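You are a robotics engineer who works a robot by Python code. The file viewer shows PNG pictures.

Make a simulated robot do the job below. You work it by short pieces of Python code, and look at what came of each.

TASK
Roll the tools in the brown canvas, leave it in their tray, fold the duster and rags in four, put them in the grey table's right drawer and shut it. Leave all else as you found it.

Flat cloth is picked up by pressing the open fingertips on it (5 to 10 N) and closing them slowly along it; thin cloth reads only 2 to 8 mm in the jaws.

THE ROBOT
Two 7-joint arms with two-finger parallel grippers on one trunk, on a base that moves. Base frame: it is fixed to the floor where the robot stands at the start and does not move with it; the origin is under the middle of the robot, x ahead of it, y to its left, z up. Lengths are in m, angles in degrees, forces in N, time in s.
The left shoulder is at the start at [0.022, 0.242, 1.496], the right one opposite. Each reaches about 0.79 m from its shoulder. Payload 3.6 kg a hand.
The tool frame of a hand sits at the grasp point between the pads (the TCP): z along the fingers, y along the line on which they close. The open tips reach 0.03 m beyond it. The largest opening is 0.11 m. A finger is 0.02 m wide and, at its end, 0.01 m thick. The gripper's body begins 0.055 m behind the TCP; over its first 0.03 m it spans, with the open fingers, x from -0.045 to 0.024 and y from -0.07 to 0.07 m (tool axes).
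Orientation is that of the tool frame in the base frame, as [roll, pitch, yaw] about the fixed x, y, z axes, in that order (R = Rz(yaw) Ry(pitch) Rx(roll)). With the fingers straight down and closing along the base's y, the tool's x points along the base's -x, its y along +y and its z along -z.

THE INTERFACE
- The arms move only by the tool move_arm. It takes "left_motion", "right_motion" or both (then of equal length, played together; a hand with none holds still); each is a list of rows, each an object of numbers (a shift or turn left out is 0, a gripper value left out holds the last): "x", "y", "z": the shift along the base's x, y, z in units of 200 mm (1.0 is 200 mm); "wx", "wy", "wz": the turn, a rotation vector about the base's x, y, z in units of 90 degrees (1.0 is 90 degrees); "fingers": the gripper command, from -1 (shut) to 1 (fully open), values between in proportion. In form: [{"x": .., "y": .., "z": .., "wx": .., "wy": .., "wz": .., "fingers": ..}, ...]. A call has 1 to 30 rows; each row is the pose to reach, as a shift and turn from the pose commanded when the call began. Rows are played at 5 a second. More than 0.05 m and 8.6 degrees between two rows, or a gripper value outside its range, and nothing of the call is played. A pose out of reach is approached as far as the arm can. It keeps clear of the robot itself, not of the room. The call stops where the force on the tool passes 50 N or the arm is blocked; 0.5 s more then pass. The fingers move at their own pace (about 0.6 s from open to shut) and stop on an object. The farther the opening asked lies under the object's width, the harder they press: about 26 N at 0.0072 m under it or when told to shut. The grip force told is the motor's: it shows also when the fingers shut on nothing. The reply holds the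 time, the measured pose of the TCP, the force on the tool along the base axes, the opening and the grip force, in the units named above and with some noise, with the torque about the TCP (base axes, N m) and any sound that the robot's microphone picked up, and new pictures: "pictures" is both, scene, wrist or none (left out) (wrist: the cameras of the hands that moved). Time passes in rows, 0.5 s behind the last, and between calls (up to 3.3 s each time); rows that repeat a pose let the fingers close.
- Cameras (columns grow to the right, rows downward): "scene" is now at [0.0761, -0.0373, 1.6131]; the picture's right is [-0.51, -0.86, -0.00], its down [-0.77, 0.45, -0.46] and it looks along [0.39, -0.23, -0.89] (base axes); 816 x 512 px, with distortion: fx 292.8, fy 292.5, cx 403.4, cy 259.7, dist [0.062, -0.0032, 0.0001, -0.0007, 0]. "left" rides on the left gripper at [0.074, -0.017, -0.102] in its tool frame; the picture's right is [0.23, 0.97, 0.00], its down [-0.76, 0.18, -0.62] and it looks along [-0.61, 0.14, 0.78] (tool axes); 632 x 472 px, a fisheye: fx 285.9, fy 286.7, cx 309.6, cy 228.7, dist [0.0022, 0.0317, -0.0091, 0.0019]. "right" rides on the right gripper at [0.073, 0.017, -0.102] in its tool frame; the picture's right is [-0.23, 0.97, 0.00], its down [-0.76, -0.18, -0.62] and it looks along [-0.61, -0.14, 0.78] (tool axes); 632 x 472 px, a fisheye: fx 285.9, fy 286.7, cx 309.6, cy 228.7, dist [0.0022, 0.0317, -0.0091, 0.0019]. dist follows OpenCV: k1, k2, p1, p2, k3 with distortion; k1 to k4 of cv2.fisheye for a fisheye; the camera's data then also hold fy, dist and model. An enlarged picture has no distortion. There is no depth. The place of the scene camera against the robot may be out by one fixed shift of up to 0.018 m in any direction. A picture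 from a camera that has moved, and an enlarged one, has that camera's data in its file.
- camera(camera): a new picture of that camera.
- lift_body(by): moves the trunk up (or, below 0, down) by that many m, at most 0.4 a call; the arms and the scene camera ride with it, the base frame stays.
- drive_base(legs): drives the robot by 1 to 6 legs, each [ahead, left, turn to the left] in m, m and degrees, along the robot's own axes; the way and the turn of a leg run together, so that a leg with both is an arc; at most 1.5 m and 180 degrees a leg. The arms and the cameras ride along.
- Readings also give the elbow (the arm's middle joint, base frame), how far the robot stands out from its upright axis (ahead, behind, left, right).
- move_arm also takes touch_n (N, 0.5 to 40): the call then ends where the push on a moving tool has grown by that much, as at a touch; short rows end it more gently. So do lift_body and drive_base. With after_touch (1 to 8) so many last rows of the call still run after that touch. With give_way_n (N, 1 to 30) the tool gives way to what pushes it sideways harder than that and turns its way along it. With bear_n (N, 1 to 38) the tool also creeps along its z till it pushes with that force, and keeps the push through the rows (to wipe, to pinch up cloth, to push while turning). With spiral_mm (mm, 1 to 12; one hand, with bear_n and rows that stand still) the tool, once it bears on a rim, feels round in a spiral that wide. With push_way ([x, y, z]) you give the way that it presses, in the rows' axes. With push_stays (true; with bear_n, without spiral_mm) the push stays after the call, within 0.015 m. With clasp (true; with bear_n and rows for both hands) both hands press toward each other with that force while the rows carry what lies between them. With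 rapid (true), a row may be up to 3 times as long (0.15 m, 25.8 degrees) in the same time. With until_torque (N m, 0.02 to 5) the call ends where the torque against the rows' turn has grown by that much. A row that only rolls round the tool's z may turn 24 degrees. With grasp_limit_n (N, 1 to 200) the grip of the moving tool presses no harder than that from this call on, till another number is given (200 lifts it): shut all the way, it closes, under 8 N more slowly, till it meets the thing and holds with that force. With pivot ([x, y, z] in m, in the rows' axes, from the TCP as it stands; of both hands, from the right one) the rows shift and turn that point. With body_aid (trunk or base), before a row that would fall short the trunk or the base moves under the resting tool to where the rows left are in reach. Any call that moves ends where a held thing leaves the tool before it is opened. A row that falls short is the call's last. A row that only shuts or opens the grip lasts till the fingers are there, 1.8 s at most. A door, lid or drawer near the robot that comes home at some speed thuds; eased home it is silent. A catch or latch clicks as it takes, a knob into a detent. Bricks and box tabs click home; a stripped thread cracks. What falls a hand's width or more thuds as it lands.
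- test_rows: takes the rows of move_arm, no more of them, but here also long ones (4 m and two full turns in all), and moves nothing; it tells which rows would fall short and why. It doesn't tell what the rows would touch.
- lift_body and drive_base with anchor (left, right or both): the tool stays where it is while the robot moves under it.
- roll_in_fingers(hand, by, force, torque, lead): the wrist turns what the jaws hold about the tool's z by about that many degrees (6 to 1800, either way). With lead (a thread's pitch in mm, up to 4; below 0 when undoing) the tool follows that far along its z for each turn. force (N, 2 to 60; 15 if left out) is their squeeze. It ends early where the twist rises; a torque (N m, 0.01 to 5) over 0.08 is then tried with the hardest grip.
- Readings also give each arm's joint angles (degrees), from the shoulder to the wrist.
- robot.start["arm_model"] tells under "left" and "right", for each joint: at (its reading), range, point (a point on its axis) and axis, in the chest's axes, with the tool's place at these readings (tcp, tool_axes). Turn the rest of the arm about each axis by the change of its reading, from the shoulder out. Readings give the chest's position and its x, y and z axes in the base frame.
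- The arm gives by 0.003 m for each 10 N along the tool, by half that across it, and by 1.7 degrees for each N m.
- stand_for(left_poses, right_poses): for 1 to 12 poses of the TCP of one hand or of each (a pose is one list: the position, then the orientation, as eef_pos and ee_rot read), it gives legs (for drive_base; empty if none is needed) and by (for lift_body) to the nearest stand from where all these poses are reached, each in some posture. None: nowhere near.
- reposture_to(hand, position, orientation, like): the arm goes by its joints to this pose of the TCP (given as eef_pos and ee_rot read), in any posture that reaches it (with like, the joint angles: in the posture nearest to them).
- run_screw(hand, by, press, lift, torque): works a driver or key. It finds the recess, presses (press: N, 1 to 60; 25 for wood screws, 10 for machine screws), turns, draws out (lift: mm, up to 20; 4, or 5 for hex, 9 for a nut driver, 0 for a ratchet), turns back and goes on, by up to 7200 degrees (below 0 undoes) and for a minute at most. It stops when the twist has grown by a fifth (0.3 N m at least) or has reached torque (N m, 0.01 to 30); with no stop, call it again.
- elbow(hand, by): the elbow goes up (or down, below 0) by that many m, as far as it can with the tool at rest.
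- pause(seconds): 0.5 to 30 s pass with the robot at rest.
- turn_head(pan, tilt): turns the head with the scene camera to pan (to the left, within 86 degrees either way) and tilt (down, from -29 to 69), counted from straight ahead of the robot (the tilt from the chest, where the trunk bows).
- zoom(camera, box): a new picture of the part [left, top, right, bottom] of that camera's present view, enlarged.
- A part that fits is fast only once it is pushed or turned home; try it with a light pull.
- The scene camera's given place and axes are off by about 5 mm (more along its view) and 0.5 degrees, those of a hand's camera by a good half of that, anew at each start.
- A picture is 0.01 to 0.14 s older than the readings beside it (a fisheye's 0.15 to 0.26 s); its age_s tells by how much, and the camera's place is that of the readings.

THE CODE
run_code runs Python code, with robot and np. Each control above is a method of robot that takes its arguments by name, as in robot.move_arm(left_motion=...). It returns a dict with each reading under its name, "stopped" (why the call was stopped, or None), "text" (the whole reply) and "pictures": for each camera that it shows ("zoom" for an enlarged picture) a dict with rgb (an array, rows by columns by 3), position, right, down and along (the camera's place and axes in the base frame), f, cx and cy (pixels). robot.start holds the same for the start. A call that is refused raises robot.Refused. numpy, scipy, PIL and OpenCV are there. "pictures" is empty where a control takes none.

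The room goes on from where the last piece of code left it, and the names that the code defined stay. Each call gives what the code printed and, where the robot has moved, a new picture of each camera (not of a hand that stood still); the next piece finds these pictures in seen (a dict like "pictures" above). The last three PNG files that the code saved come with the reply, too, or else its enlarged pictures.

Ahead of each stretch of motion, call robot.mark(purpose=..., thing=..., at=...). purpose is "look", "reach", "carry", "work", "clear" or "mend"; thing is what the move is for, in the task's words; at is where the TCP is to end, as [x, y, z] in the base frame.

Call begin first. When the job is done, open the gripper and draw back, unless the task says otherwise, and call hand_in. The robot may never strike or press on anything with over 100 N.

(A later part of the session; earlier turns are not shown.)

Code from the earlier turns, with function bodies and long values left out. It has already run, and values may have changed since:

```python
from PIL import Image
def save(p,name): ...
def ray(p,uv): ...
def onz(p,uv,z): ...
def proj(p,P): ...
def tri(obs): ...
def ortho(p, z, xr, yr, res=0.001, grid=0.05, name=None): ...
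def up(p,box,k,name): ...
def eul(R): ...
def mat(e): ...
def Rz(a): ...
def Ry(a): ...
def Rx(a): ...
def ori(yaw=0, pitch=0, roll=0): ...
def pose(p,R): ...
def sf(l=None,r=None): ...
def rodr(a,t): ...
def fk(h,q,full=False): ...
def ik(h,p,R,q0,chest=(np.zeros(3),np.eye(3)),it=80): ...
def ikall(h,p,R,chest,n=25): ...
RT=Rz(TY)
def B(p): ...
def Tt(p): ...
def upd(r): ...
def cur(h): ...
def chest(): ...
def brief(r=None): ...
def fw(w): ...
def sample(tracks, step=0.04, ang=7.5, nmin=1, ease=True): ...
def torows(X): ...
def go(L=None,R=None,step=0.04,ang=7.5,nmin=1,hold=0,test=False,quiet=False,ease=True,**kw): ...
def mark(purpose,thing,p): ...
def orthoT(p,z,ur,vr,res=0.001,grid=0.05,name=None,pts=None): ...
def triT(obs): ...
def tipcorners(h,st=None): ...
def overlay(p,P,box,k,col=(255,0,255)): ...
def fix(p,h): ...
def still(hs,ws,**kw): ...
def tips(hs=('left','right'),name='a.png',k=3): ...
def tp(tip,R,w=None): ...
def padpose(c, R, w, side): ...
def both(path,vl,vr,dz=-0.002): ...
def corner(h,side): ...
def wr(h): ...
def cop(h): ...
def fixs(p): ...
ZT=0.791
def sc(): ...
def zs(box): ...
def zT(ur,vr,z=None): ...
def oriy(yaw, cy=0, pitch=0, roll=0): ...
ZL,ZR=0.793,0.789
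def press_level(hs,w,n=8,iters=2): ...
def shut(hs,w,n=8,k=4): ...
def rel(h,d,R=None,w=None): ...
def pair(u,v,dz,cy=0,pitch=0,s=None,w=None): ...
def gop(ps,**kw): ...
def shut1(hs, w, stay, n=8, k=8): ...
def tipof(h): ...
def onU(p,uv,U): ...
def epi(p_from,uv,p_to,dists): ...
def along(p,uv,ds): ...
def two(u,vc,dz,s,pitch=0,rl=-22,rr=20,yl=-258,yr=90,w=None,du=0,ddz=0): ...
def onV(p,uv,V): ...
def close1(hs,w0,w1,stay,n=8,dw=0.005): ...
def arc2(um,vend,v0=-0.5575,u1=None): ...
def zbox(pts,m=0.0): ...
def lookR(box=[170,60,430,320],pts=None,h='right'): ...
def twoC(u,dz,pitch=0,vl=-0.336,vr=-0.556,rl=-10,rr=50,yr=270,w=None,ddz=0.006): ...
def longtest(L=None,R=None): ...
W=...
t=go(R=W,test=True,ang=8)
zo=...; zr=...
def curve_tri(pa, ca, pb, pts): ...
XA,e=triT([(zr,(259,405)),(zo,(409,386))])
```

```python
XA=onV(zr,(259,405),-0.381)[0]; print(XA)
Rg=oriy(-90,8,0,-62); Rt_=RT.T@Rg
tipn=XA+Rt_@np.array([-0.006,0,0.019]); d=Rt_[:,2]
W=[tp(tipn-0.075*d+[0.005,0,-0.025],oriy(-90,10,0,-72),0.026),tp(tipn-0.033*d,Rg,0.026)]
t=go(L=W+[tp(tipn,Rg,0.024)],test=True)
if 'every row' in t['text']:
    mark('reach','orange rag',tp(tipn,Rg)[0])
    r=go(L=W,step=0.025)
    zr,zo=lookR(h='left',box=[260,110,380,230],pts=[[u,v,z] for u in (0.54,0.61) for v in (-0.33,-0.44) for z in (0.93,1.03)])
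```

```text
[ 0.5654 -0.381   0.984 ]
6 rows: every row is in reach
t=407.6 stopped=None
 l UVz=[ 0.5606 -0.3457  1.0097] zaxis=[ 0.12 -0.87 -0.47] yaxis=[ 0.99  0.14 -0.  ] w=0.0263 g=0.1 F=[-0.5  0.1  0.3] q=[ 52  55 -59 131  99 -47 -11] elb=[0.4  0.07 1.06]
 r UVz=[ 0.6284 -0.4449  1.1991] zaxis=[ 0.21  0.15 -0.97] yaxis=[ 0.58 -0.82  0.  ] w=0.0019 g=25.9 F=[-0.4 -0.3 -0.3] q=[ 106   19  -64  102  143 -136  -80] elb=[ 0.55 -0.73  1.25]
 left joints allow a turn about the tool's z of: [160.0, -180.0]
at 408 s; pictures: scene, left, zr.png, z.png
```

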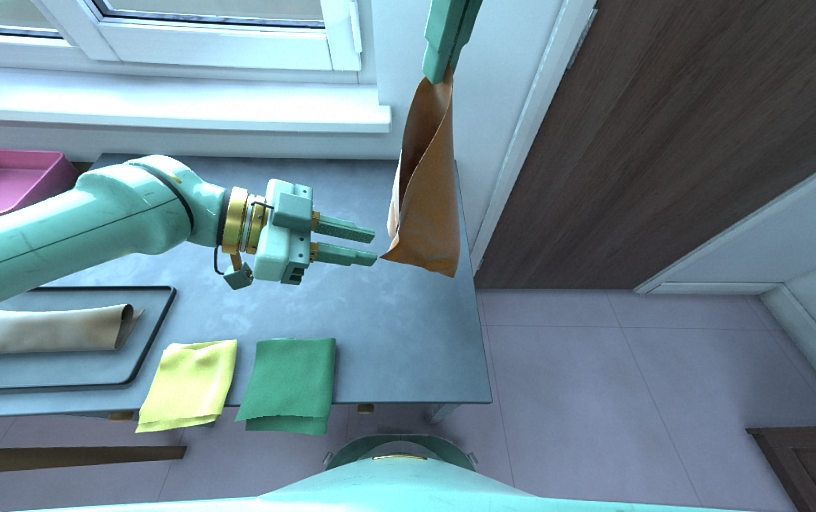

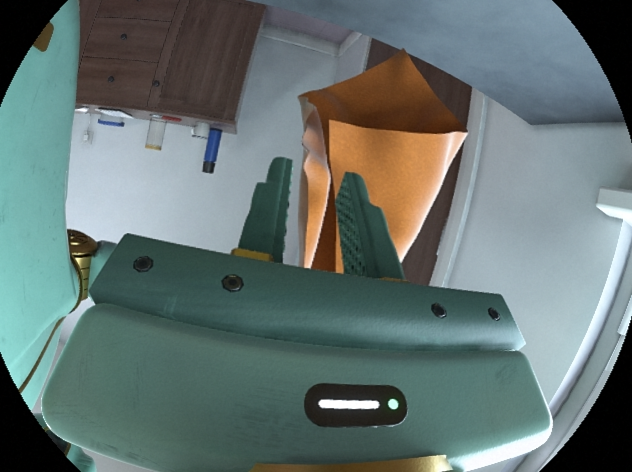

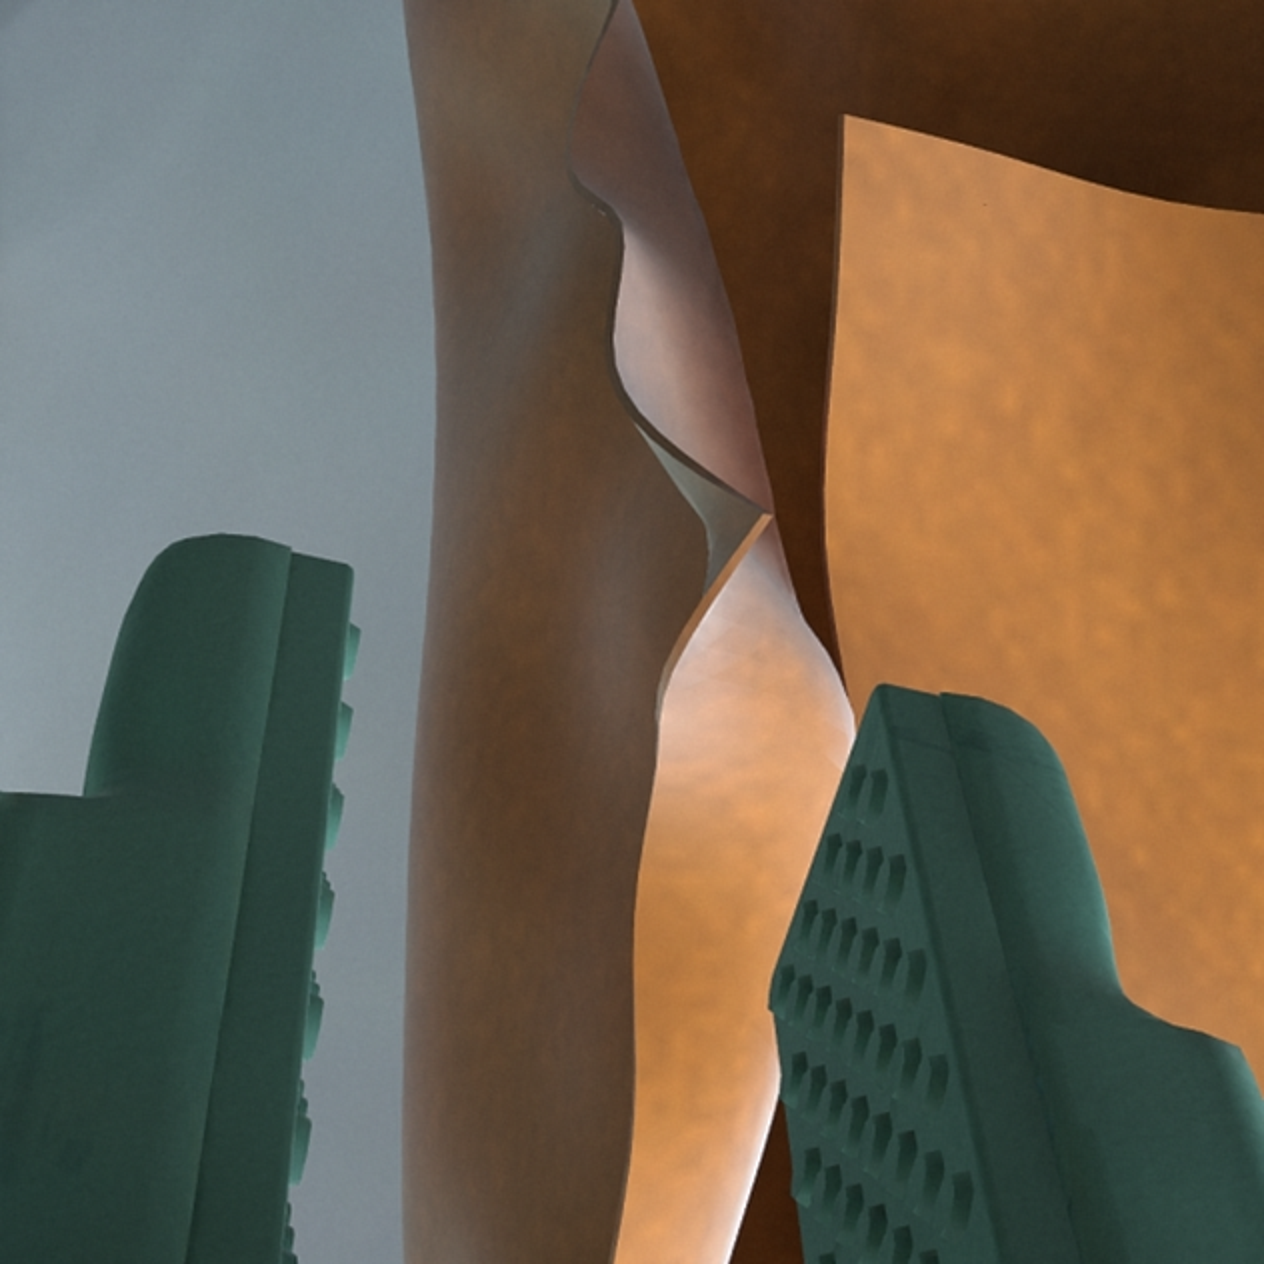

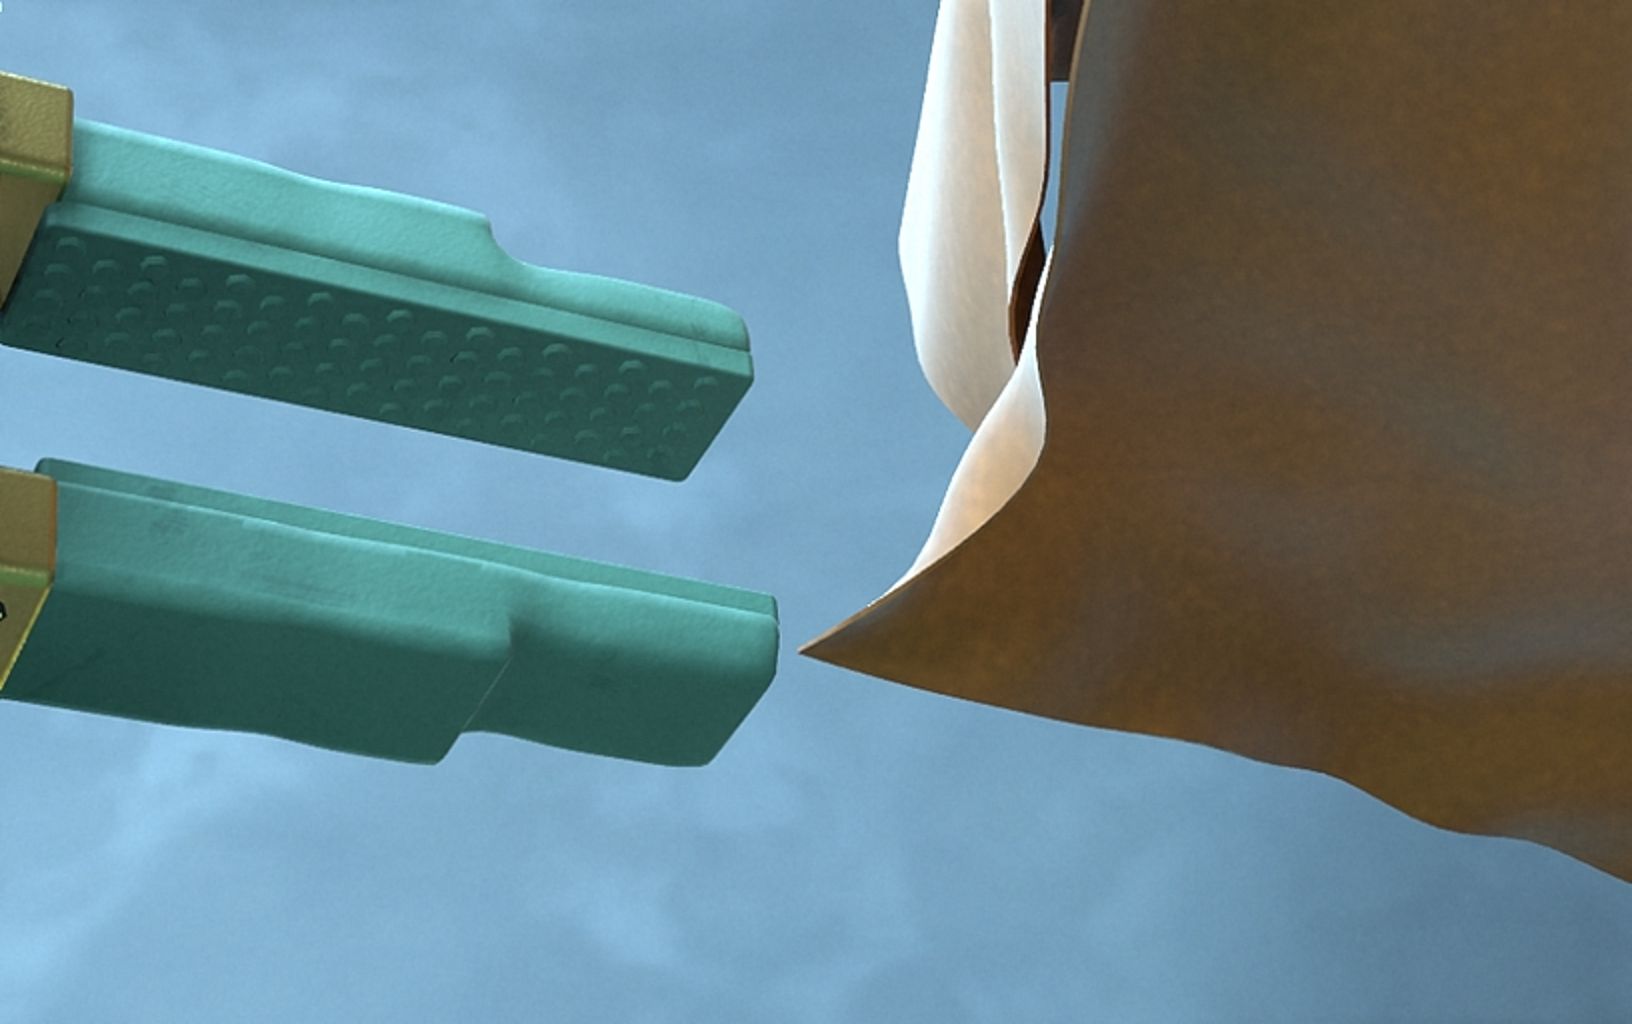

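```python
def toolpt(h,v):
    p,R=cur(h); return tipof(h)+(RT.T@R)@np.array(v,float)
def intool(h,X):
    p,R=cur(h); return np.round((RT.T@R).T@(np.array(X)-tipof(h)),4)
hw=0.0263/2
pp=np.array([np.array(proj(zo,B(toolpt('left',v)))).reshape(-1)*2 for v in ([-0.01,hw,0],[0.01,hw,0],[-0.01,-hw,0])]); print(pp)
off=np.mean(np.array([(752,378),(682,480),(775,597)])-pp,axis=0); print(off)
XA,e=triT([(zr,(385,257)),(zo,(np.array([798,652])-off)/2)]); print(XA,e,intool('left',XA))
```

```text
[[755.4444 391.7178]
 [683.6949 496.1245]
 [777.4424 594.9835]]
[-2.5272 -9.2753]
[ 0.5686 -0.3768  0.9757] [0.0058, 0.0058] [0.015  0.0037 0.0141]
at 408 s; pictures: none, as the robot has not moved
```

```python
zr,zo=lookR(h='left',box=[260,110,380,230],pts=[[u,v,z] for u in (0.54,0.61) for v in (-0.33,-0.44) for z in (0.93,1.03)])
for v in ([0.01,hw,0],[-0.01,hw,0],[0.01,-hw,0]):
    print(v,np.array(proj(zr,B(toolpt('left',v)))).reshape(-1)*2,np.array(proj(zo,B(toolpt('left',v)))).reshape(-1)*2)
for s_ in (0.40,0.41,0.42,0.43,0.44,0.45,0.46):
    dv=Tt(np.array(ray(zo,(np.array([798,652])-off)/2)).reshape(-1)); dv/=np.linalg.norm(dv); X=Tt(zo['position'])+s_*dv
    print(s_,intool('left',X),np.round(np.array(proj(zr,B(X))).reshape(-1)*2))
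```

```text
[0.01, 0.01315, 0] [851.4535 669.8033] [690.0949 496.1245]
[-0.01, 0.01315, 0] [746.4728 980.417 ] [761.8444 391.7178]
[0.01, -0.01315, 0] [361.9773 563.6751] [708.7497 695.6613]
0.4 [ 0.0094 -0.0071  0.0111] [476. 509.]
0.41 [ 0.0169 -0.0017  0.015 ] [603. 375.]
0.42 [0.0244 0.0037 0.0189] [732. 239.]
0.43 [0.0318 0.009  0.0227] [861. 102.]
0.44 [0.0393 0.0144 0.0266] [992. -36.]
0.45 [0.0468 0.0198 0.0304] [1124. -176.]
0.46 [0.0543 0.0252 0.0343] [1258. -317.]
at 409 s; pictures: zr.png, z.png
```

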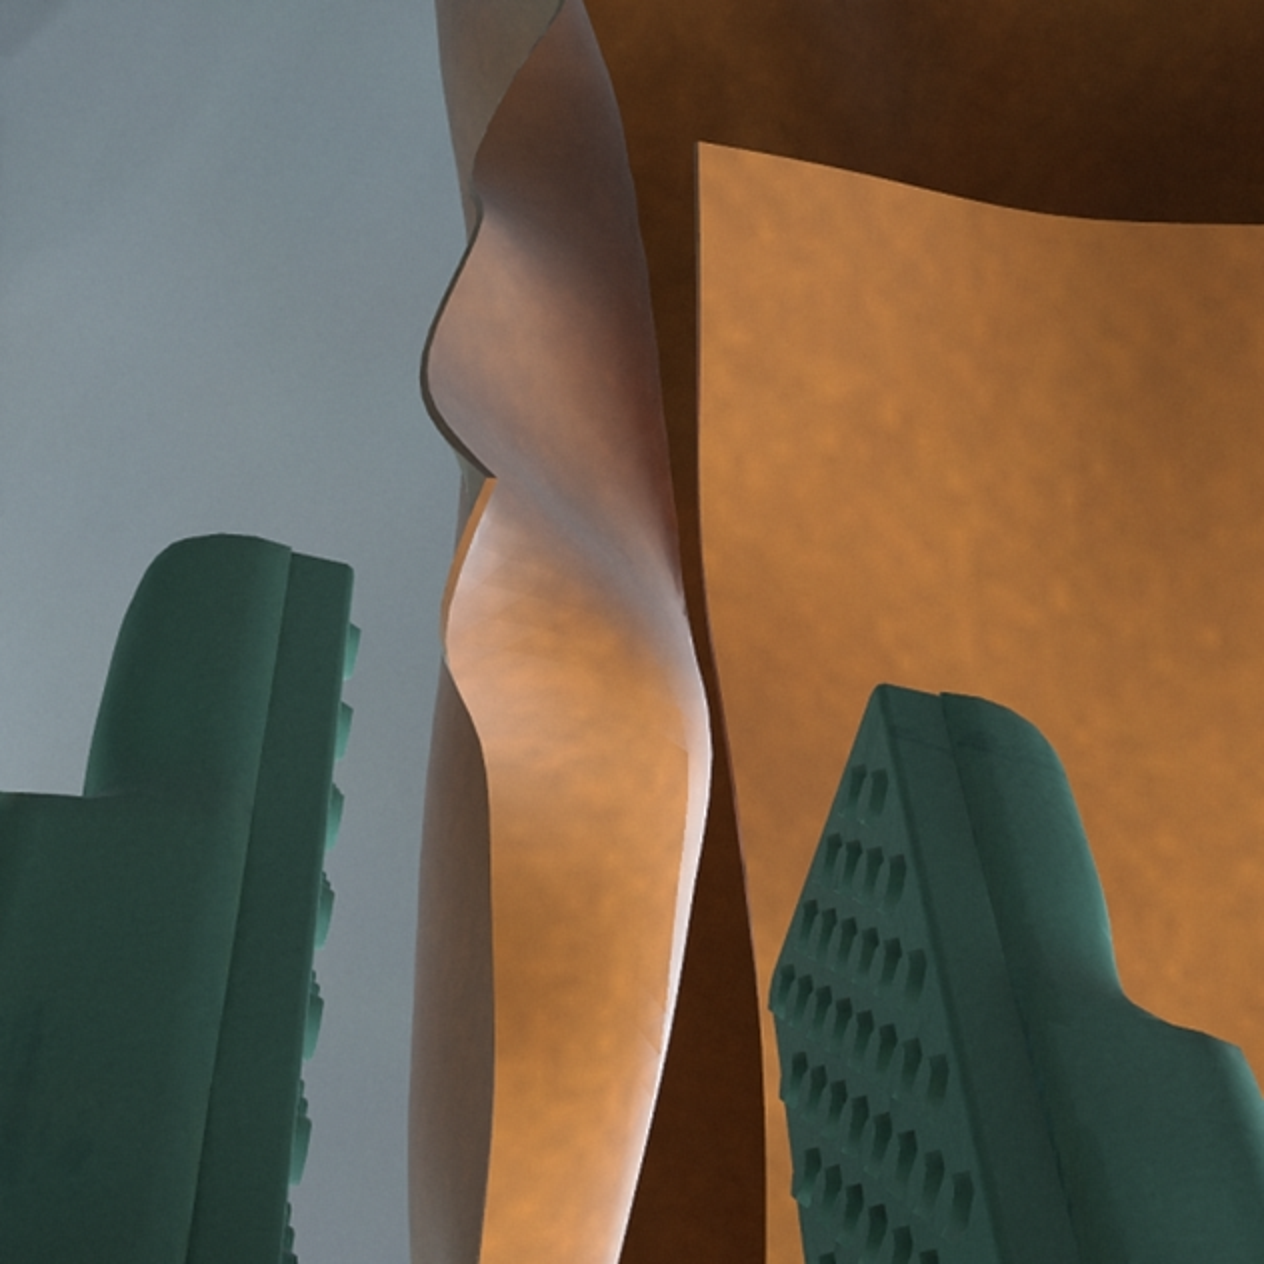

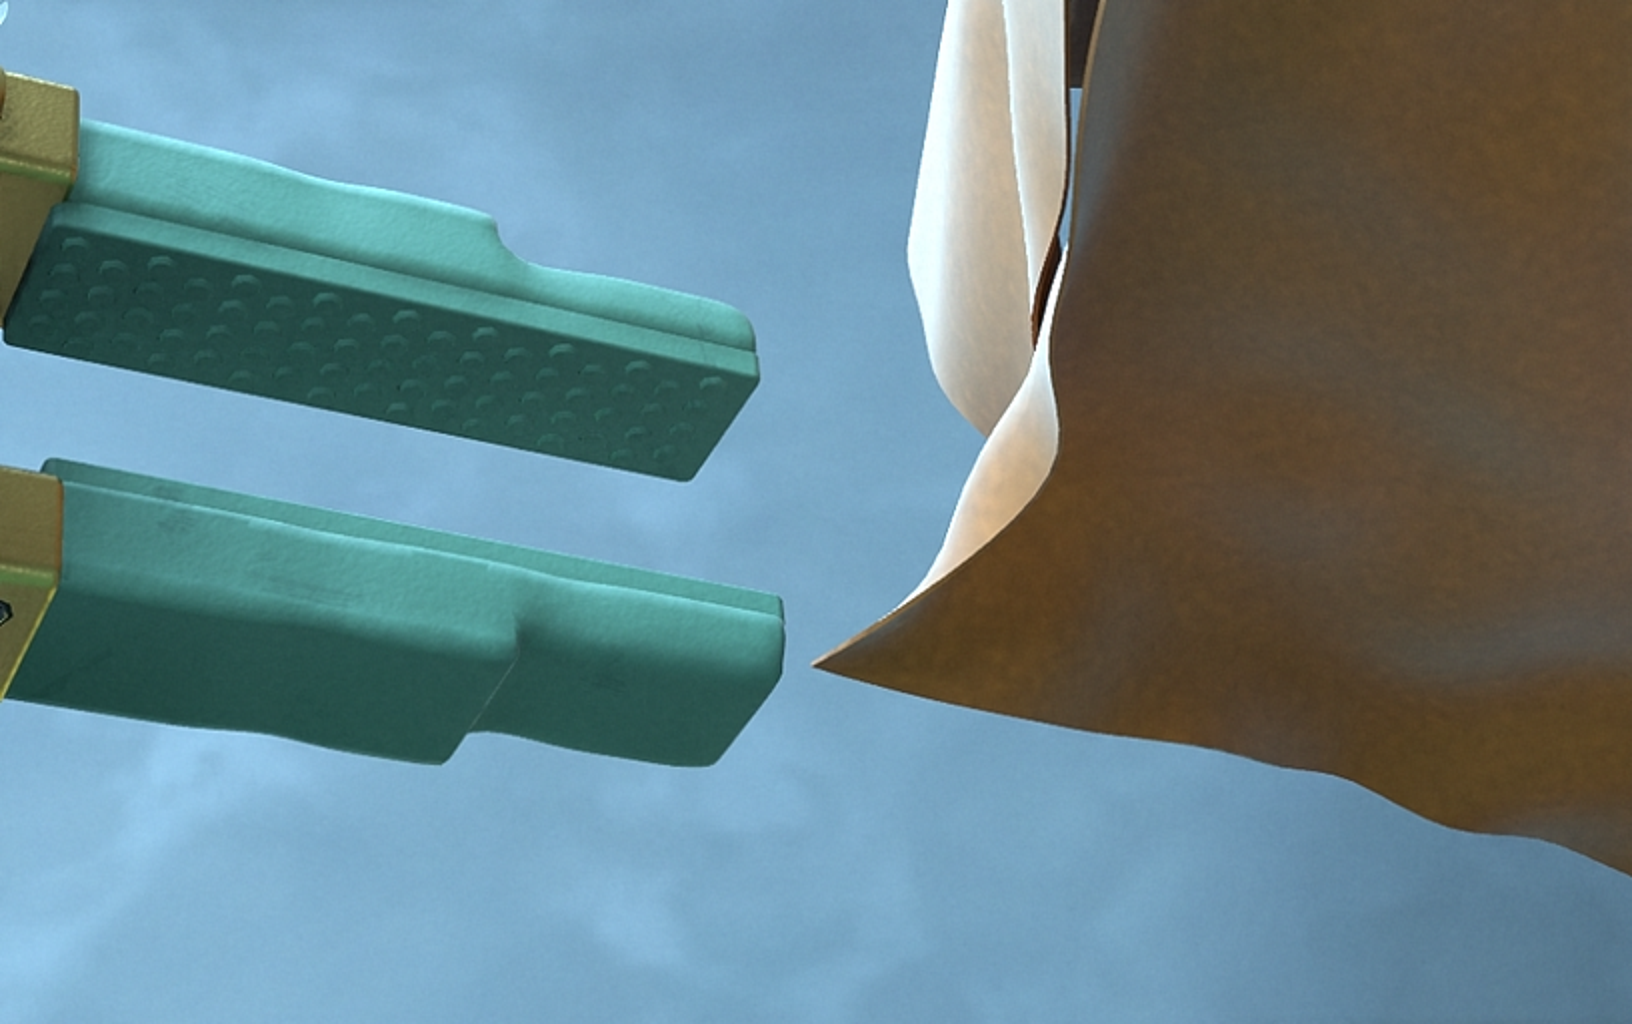

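```python
g=tp(toolpt('left',[0.0055,-0.001,0.031]),Rg,0.026)
r=go(L=[g],step=0.012,quiet=True)
z=robot.zoom(camera='left',box=[260,110,380,230])['pictures']['zoom']; Image.fromarray(z['rgb']).save('a.png')
zo=zbox([[u,v,z] for u in (0.54,0.61) for v in (-0.33,-0.44) for z in (0.93,1.03)]); Image.fromarray(zo['rgb']).save('z.png')
```

```text
at 410 s; pictures: scene, left, a.png, z.png
```

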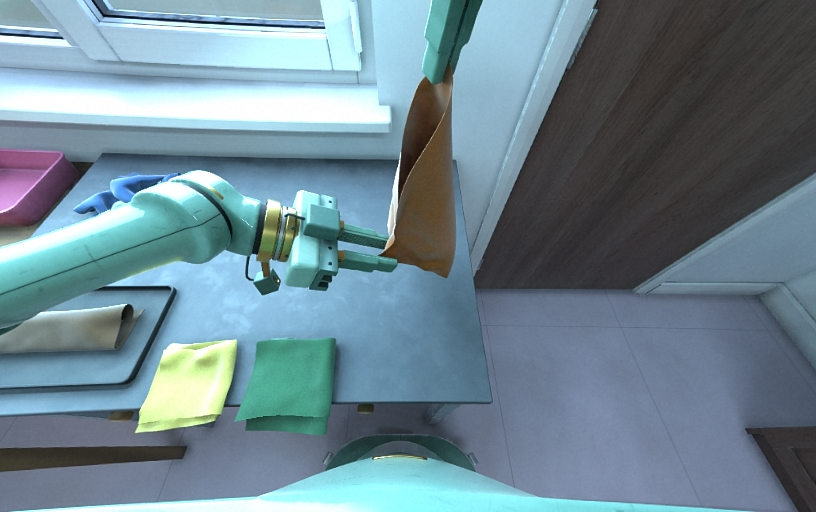

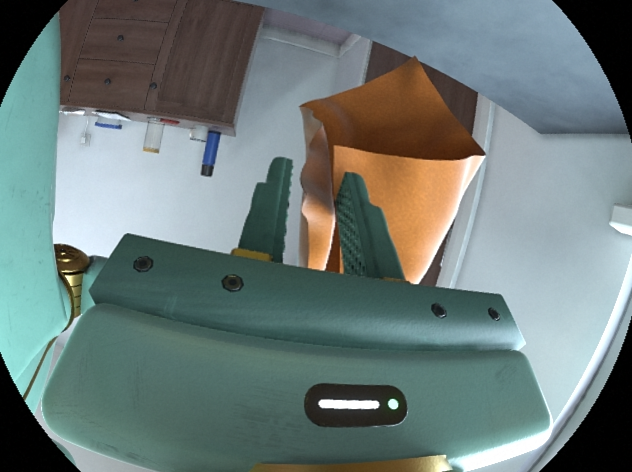

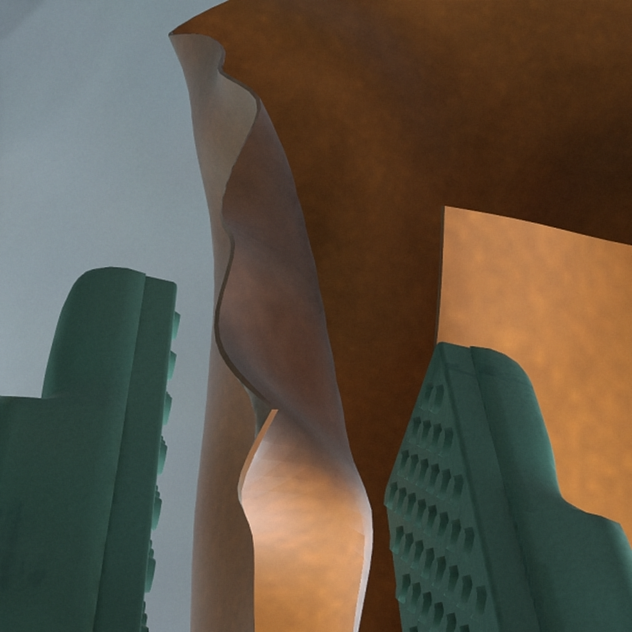

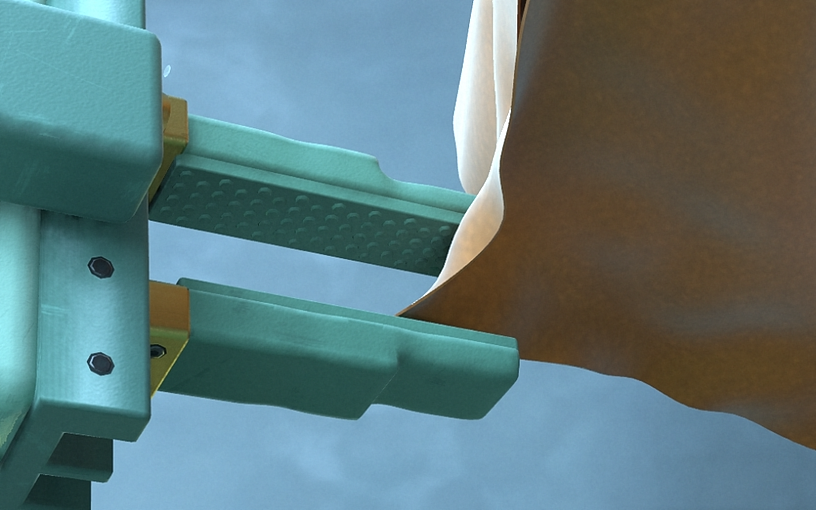

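```python
r=still(['left'],[0.014,0.005,0,0]); print(r['left_gripper_width'] if 'left_gripper_width' in r else '', tipof('left'))
def twoN(u,dz,pitch=0,vl=-0.35,vr=-0.555,rl=-13,rr=8,w=None,ddz=0.0,du=0):
    return tp([u+du,vl,ZL+dz+ddz],ori(-90,pitch,rl),w),tp([u-du,vr,ZR+dz-ddz],ori(90,pitch,rr),w)
ps=[(tp([0.565,-0.378,1.0],oriy(-90,5,0,-47),0),tp([0.612,-0.475,1.14],oriy(90,85,0,-8),0)),
    (tp([0.562,-0.36,1.03],oriy(-90,2,0,-30),0),tp([0.585,-0.52,1.095],oriy(90,42,0,0),0)),
    twoN(0.56,0.26,w=0)]
t=gop(ps,test=True,ang=8)
if 'every row' in t['text']:
    mark('work','orange rag',ps[-1][1][0])
    r=gop(ps,ang=8,hold=2)
    zo=zbox([[u,v,z] for u in (0.52,0.62) for v in (-0.30,-0.60) for z in (0.79,1.08)]); Image.fromarray(zo['rgb']).resize((1632,1024),Image.BICUBIC).save('z.png')
```

```text
0.0019 [ 0.5667 -0.3964  0.9767]
17 rows: every row is in reach
t=421.4 stopped=None
 l UVz=[ 0.5602 -0.3437  1.0817] zaxis=[ 0.   -0.23 -0.97] yaxis=[1. 0. 0.] w=0.0019 g=25.7 F=[-0.   0.4 -0.1] q=[ 103   34  -81  122  132 -102   31] elb=[ 0.53 -0.02  1.22]
 r UVz=[ 0.5601 -0.5594  1.0793] zaxis=[-0.    0.13 -0.99] yaxis=[-1.   -0.01 -0.  ] w=0.0019 g=25.7 F=[-0.   0.1 -0.1] q=[119  47 -98 127 136 -96  17] elb=[ 0.47 -0.86  1.27]
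 left joints allow a turn about the tool's z of: [240.0, -200.0] | right joints allow a turn about the tool's z of: [190.0, -230.0]
at 422 s; pictures: scene, right, left, z.png
```

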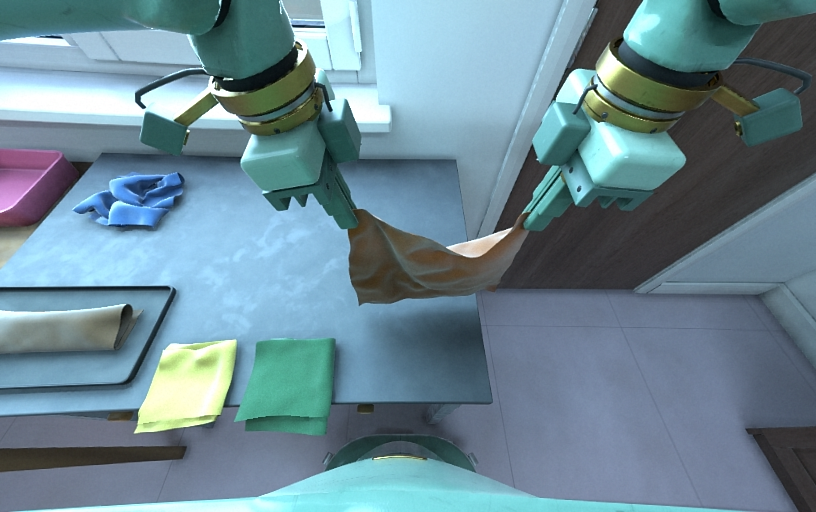

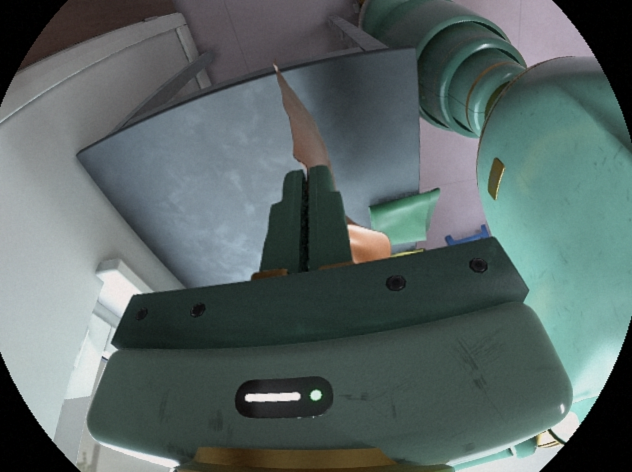

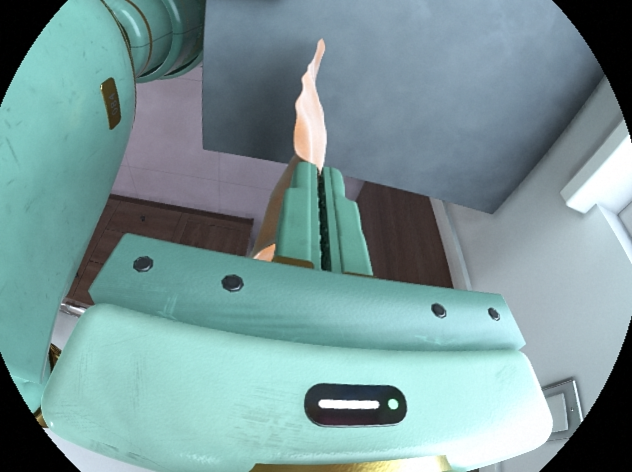

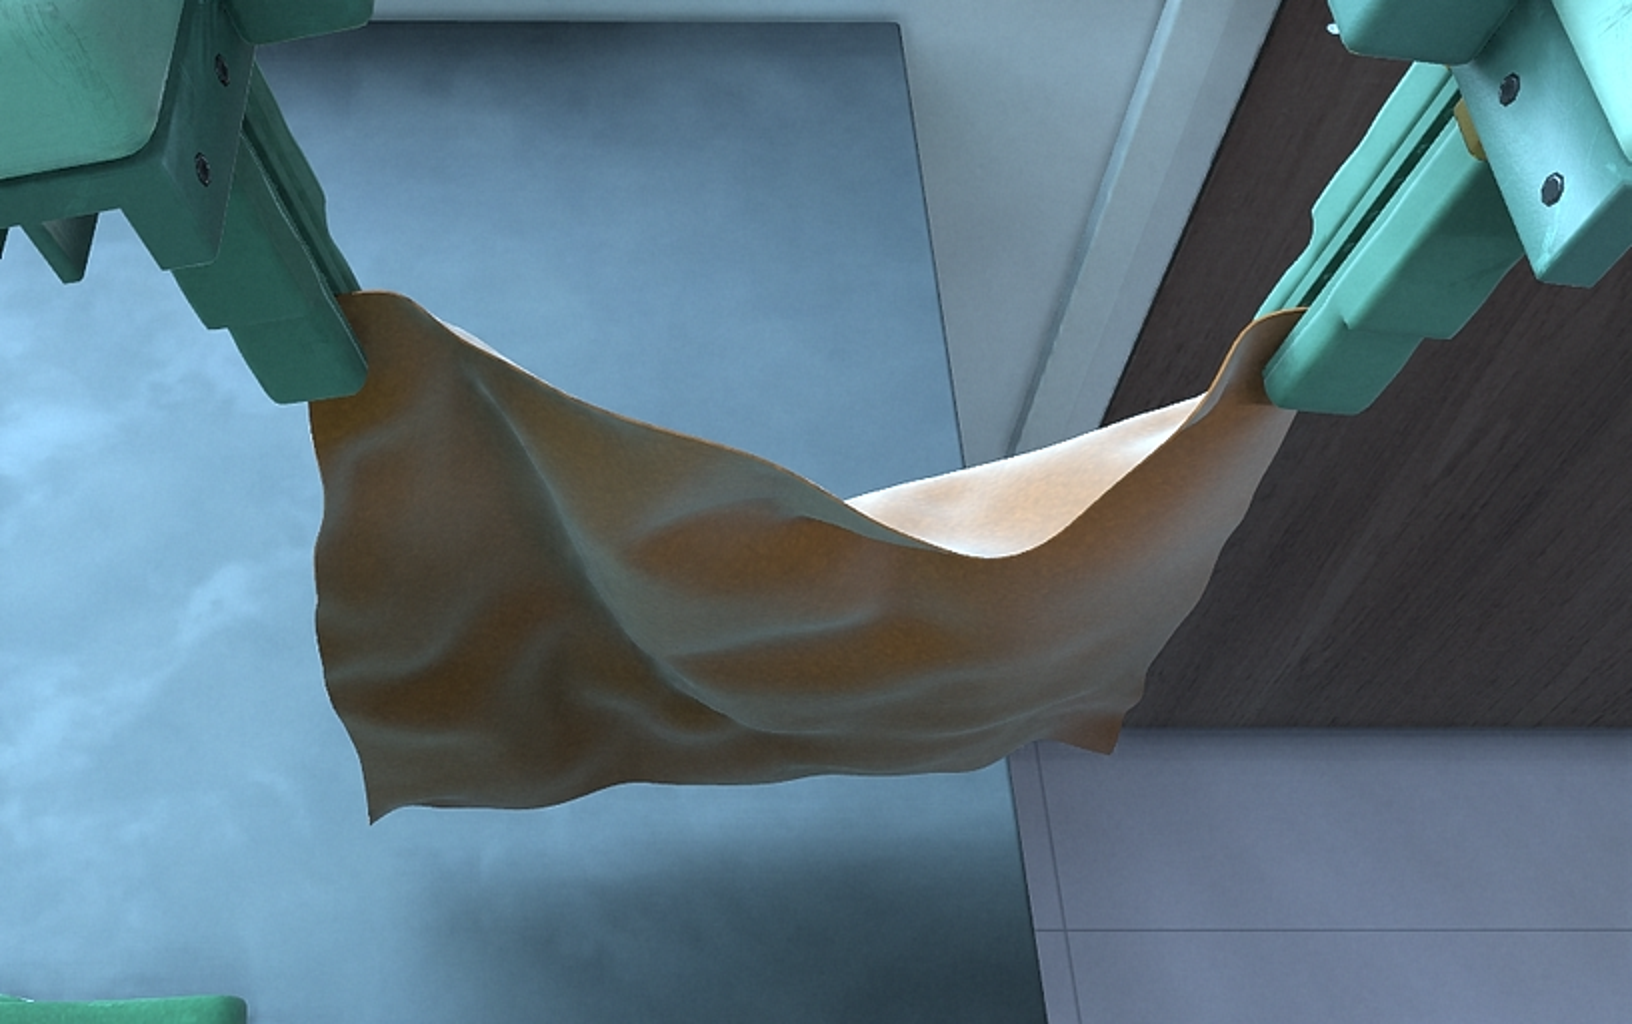

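```python
r=go(L=[twoN(0.56,0.26,vl=-0.31,w=0)[0]],step=0.004,touch_n=1.2)
print(tipof('left'),tipof('right'))
zo=zbox([[u,v,z] for u in (0.52,0.62) for v in (-0.28,-0.60) for z in (0.79,1.08)]); Image.fromarray(zo['rgb']).resize((1632,1024),Image.BICUBIC).save('z.png')
zl=wr('left'); zq=wr('right'); Image.fromarray(np.hstack([zl['rgb'],zq['rgb']])).save('w.png')
```

```text
t=426.2 stopped=stopped in row 12 (left hand): the force on the tool changed by as much as was asked; the commanded pose now lies on the row's line, as far along as the tool got
 l UVz=[ 0.559  -0.3076  1.0823] zaxis=[ 0.01 -0.22 -0.98] yaxis=[1.   0.   0.01] w=0.0019 g=25.9 F=[ 0.3 -0.2 -0.1] q=[ 103   41  -80  125  134 -103   28] elb=[0.51 0.02 1.22]
 r UVz=[ 0.5598 -0.5584  1.0789] zaxis=[-0.    0.13 -0.99] yaxis=[-1.  0.  0.] w=0.0019 g=26.2 F=[ 0.3  0.3 -0.2] q=[119  47 -98 127 136 -96  17] elb=[ 0.47 -0.86  1.27]
 left joints allow a turn about the tool's z of: [240.0, -200.0] | stopped in row 12 (left hand): the force on the tool changed by as much as was asked; the commanded pose now lies on the row's line, as far along as the tool got
[ 0.5592 -0.3142  1.053 ] [ 0.5597 -0.5545  1.0492]
at 427 s; pictures: scene, left, z.png, w.png
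```

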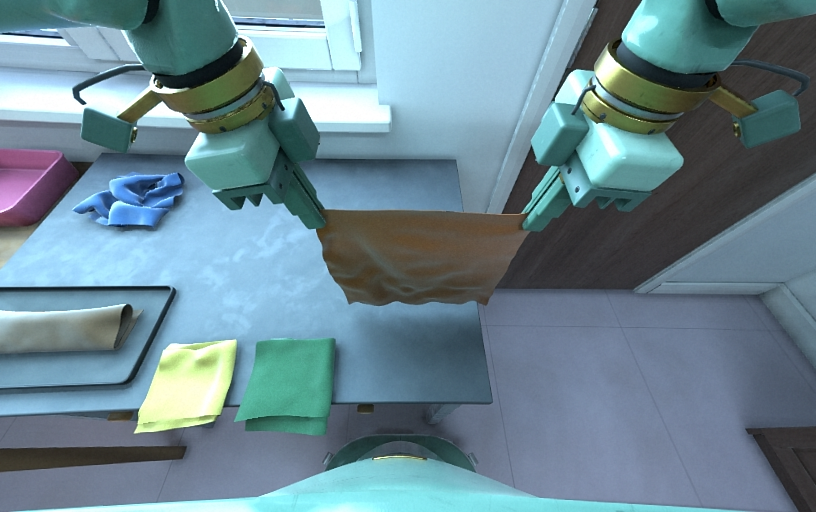

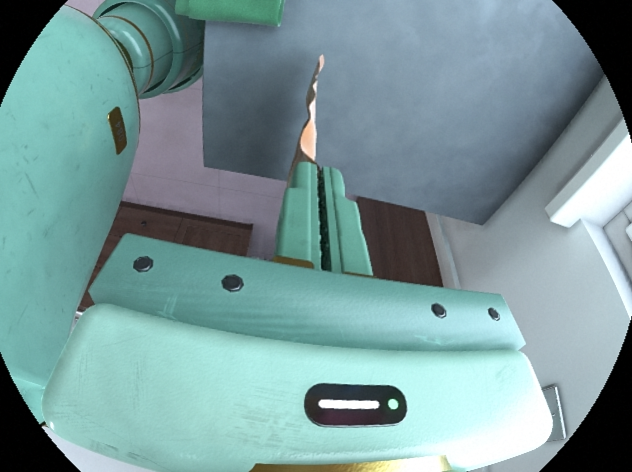

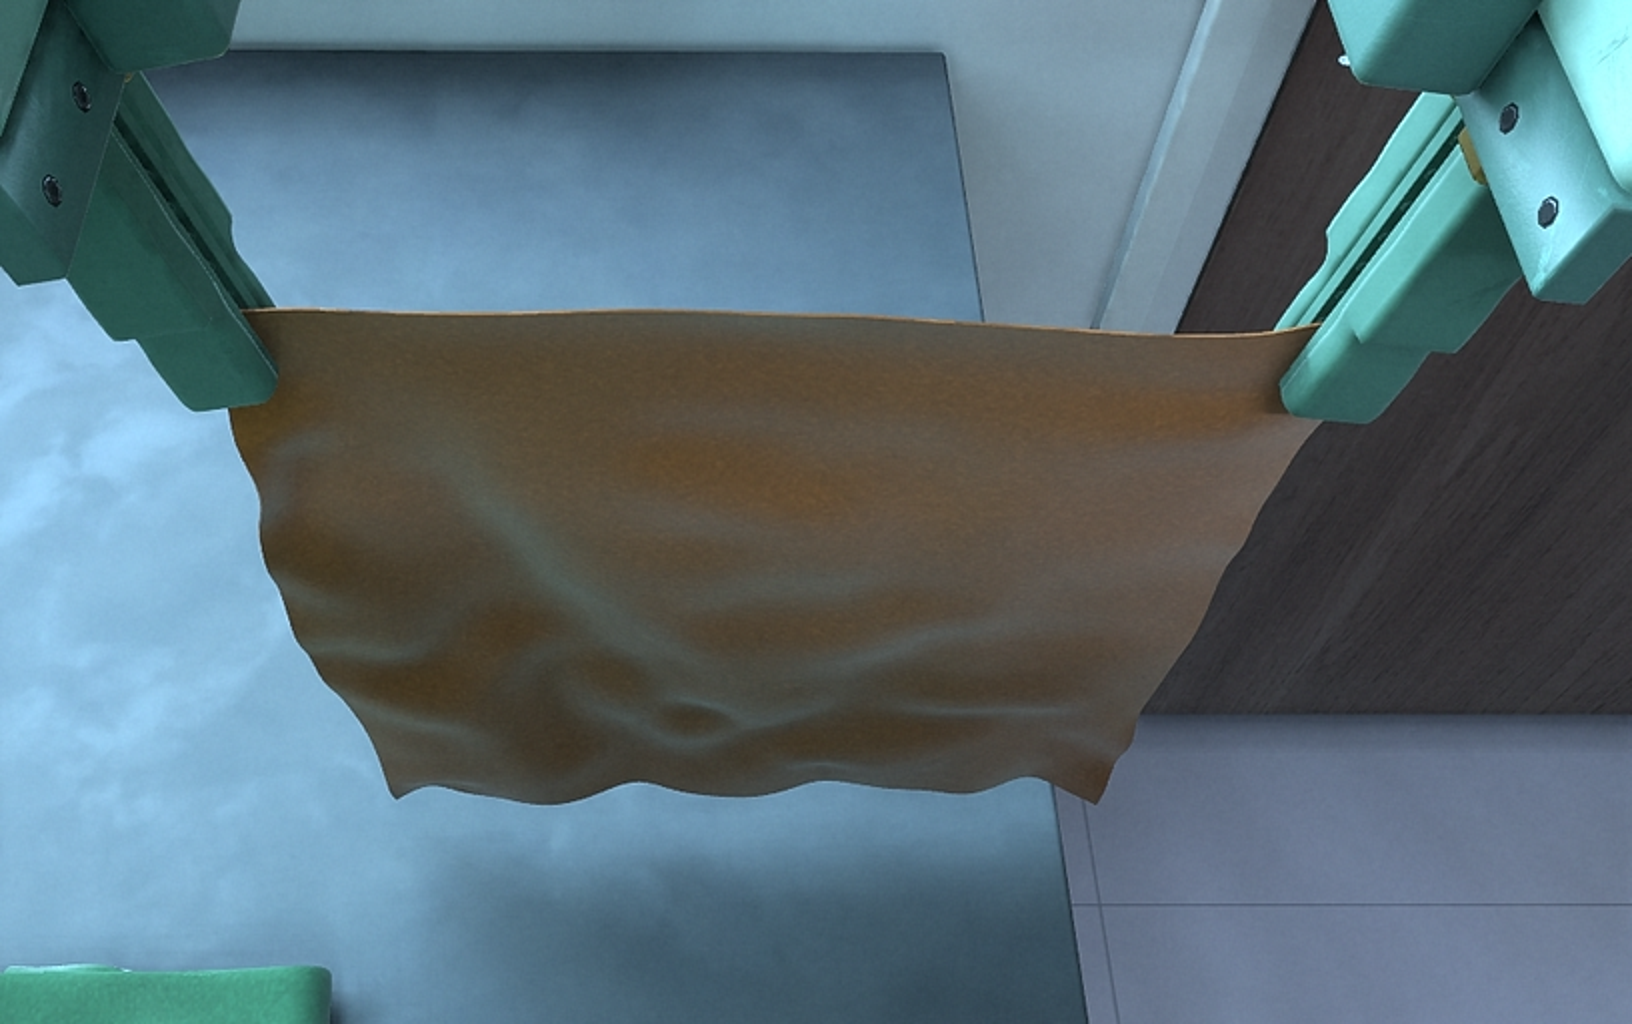

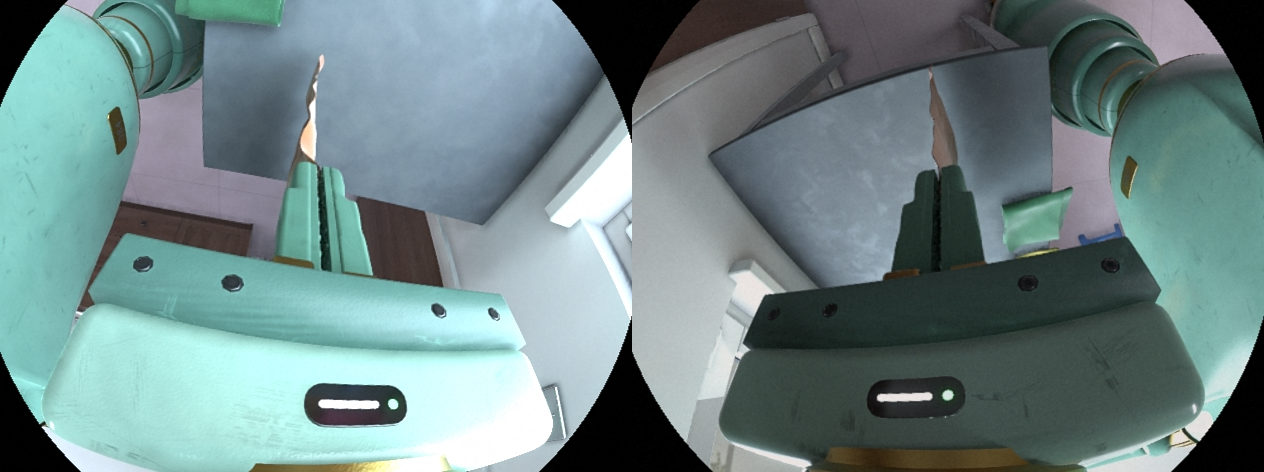

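```python
print(triT([(zl,(322,55)),(zo,(198.5,399))]),triT([(zq,(298,67)),(zo,(548.5,401.5))]))
VL,VR=-0.330,-0.569
def tw(u,dz,pitch=0,w=0,**k): return twoN(u,dz,pitch,vl=VL,vr=VR,w=w,**k)
P1=[tw(0.55,0.238),tw(0.595,0.212),tw(0.65,0.175),tw(0.70,0.125),tw(0.725,0.088)]
P2=[tw(0.70,0.10,-5),tw(0.657,0.108,-14),tw(0.61,0.092,-24),tw(0.575,0.058,-32),tw(0.553,0.017,-36)]
ps=P1+P2
longtest([a for a,b in ps],[b for a,b in ps]);
```

```text
(array([ 0.5596, -0.314 ,  0.82  ]), [0.0018, 0.0018]) (array([ 0.5627, -0.5625,  0.8124]), [0.0033, 0.0033])
every row is in reach
at 427 s; pictures: scene
```

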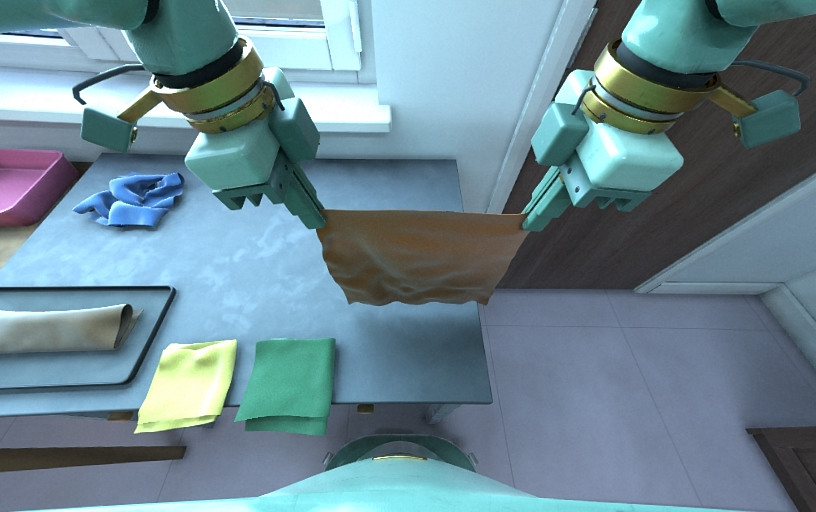

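```python
for um in (0.60,0.62,0.64):
    print(um,end=': '); longtest(L=[tp([0.6,-0.1,0.9],ori(-90),0)]*4,R=[tp([um,-0.5575,0.7925],ori(0,0,80),0)]+[arc2(um,-0.33)[i] for i in (2,4,7)])
```

```text
0.6: every row is in reach
0.62: every row is in reach
0.64: right hand would fall short: row 4 (row 4: joint 2 at its end (1 is at the shoulder); short by 0.005 m and 1.0 degrees; no clear posture reaches the last pose from here; it does with the base 0.1 m ahead and 0.0 to the left; it does with the tool turned by [15.0, -1.0, 0.0] degrees about the base axes; with body_aid the robot looks for a place from which the rows are in reach)
at 427 s; pictures: scene
```

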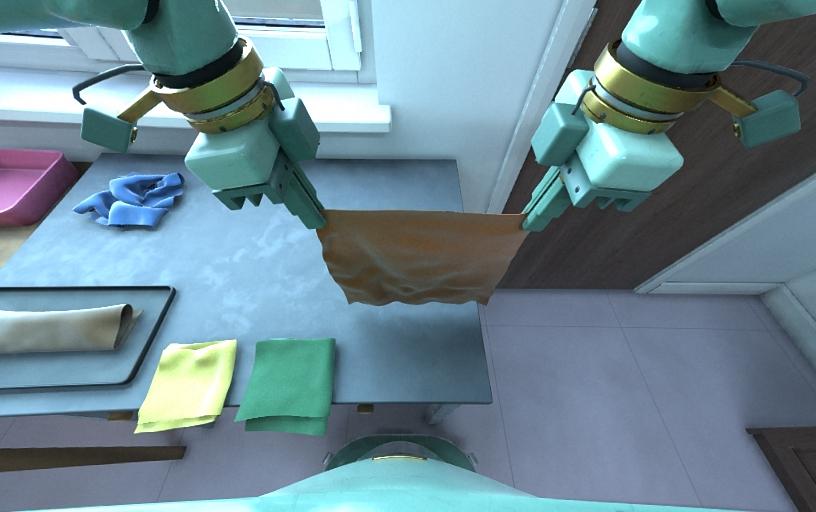

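```python
VL,VR=-0.326,-0.565
P0=[tw(0.515,0.245)]
P1=[tw(0.545,0.229),tw(0.59,0.208),tw(0.645,0.172),tw(0.69,0.125),tw(0.715,0.09)]
mark('work','orange rag',P1[-1][1][0])
r=gop(P0,step=0.012,quiet=True)
r=gop(P1,step=0.02)
z=zT((0.48,0.76),(-0.62,-0.28)); Image.fromarray(z['rgb']).save('z.png')
orthoT(z,ZT,(0.48,0.72),(-0.62,-0.28),res=0.0004,grid=0.02,name='o.png');
```

```text
t=431.7 stopped=None
 l UVz=[ 0.7147 -0.3193  0.9126] zaxis=[ 0.   -0.22 -0.98] yaxis=[ 1. -0.  0.] w=0.0019 g=26.3 F=[-0.4  0.3  0.2] q=[ 80  27 -81  85 109 -94  -6] elb=[ 0.53 -0.05  1.11]
 r UVz=[ 0.715 -0.569  0.908] zaxis=[-0.    0.14 -0.99] yaxis=[-1. -0.  0.] w=0.0019 g=26.3 F=[ 0.3 -0.1 -0.3] q=[ 91  35 -98  87 114 -85 -13] elb=[ 0.52 -0.8   1.16]
 left joints allow a turn about the tool's z of: [170.0, -210.0] | right joints allow a turn about the tool's z of: [210.0, -160.0]
at 432 s; pictures: scene, right, left, z.png, o.png
```

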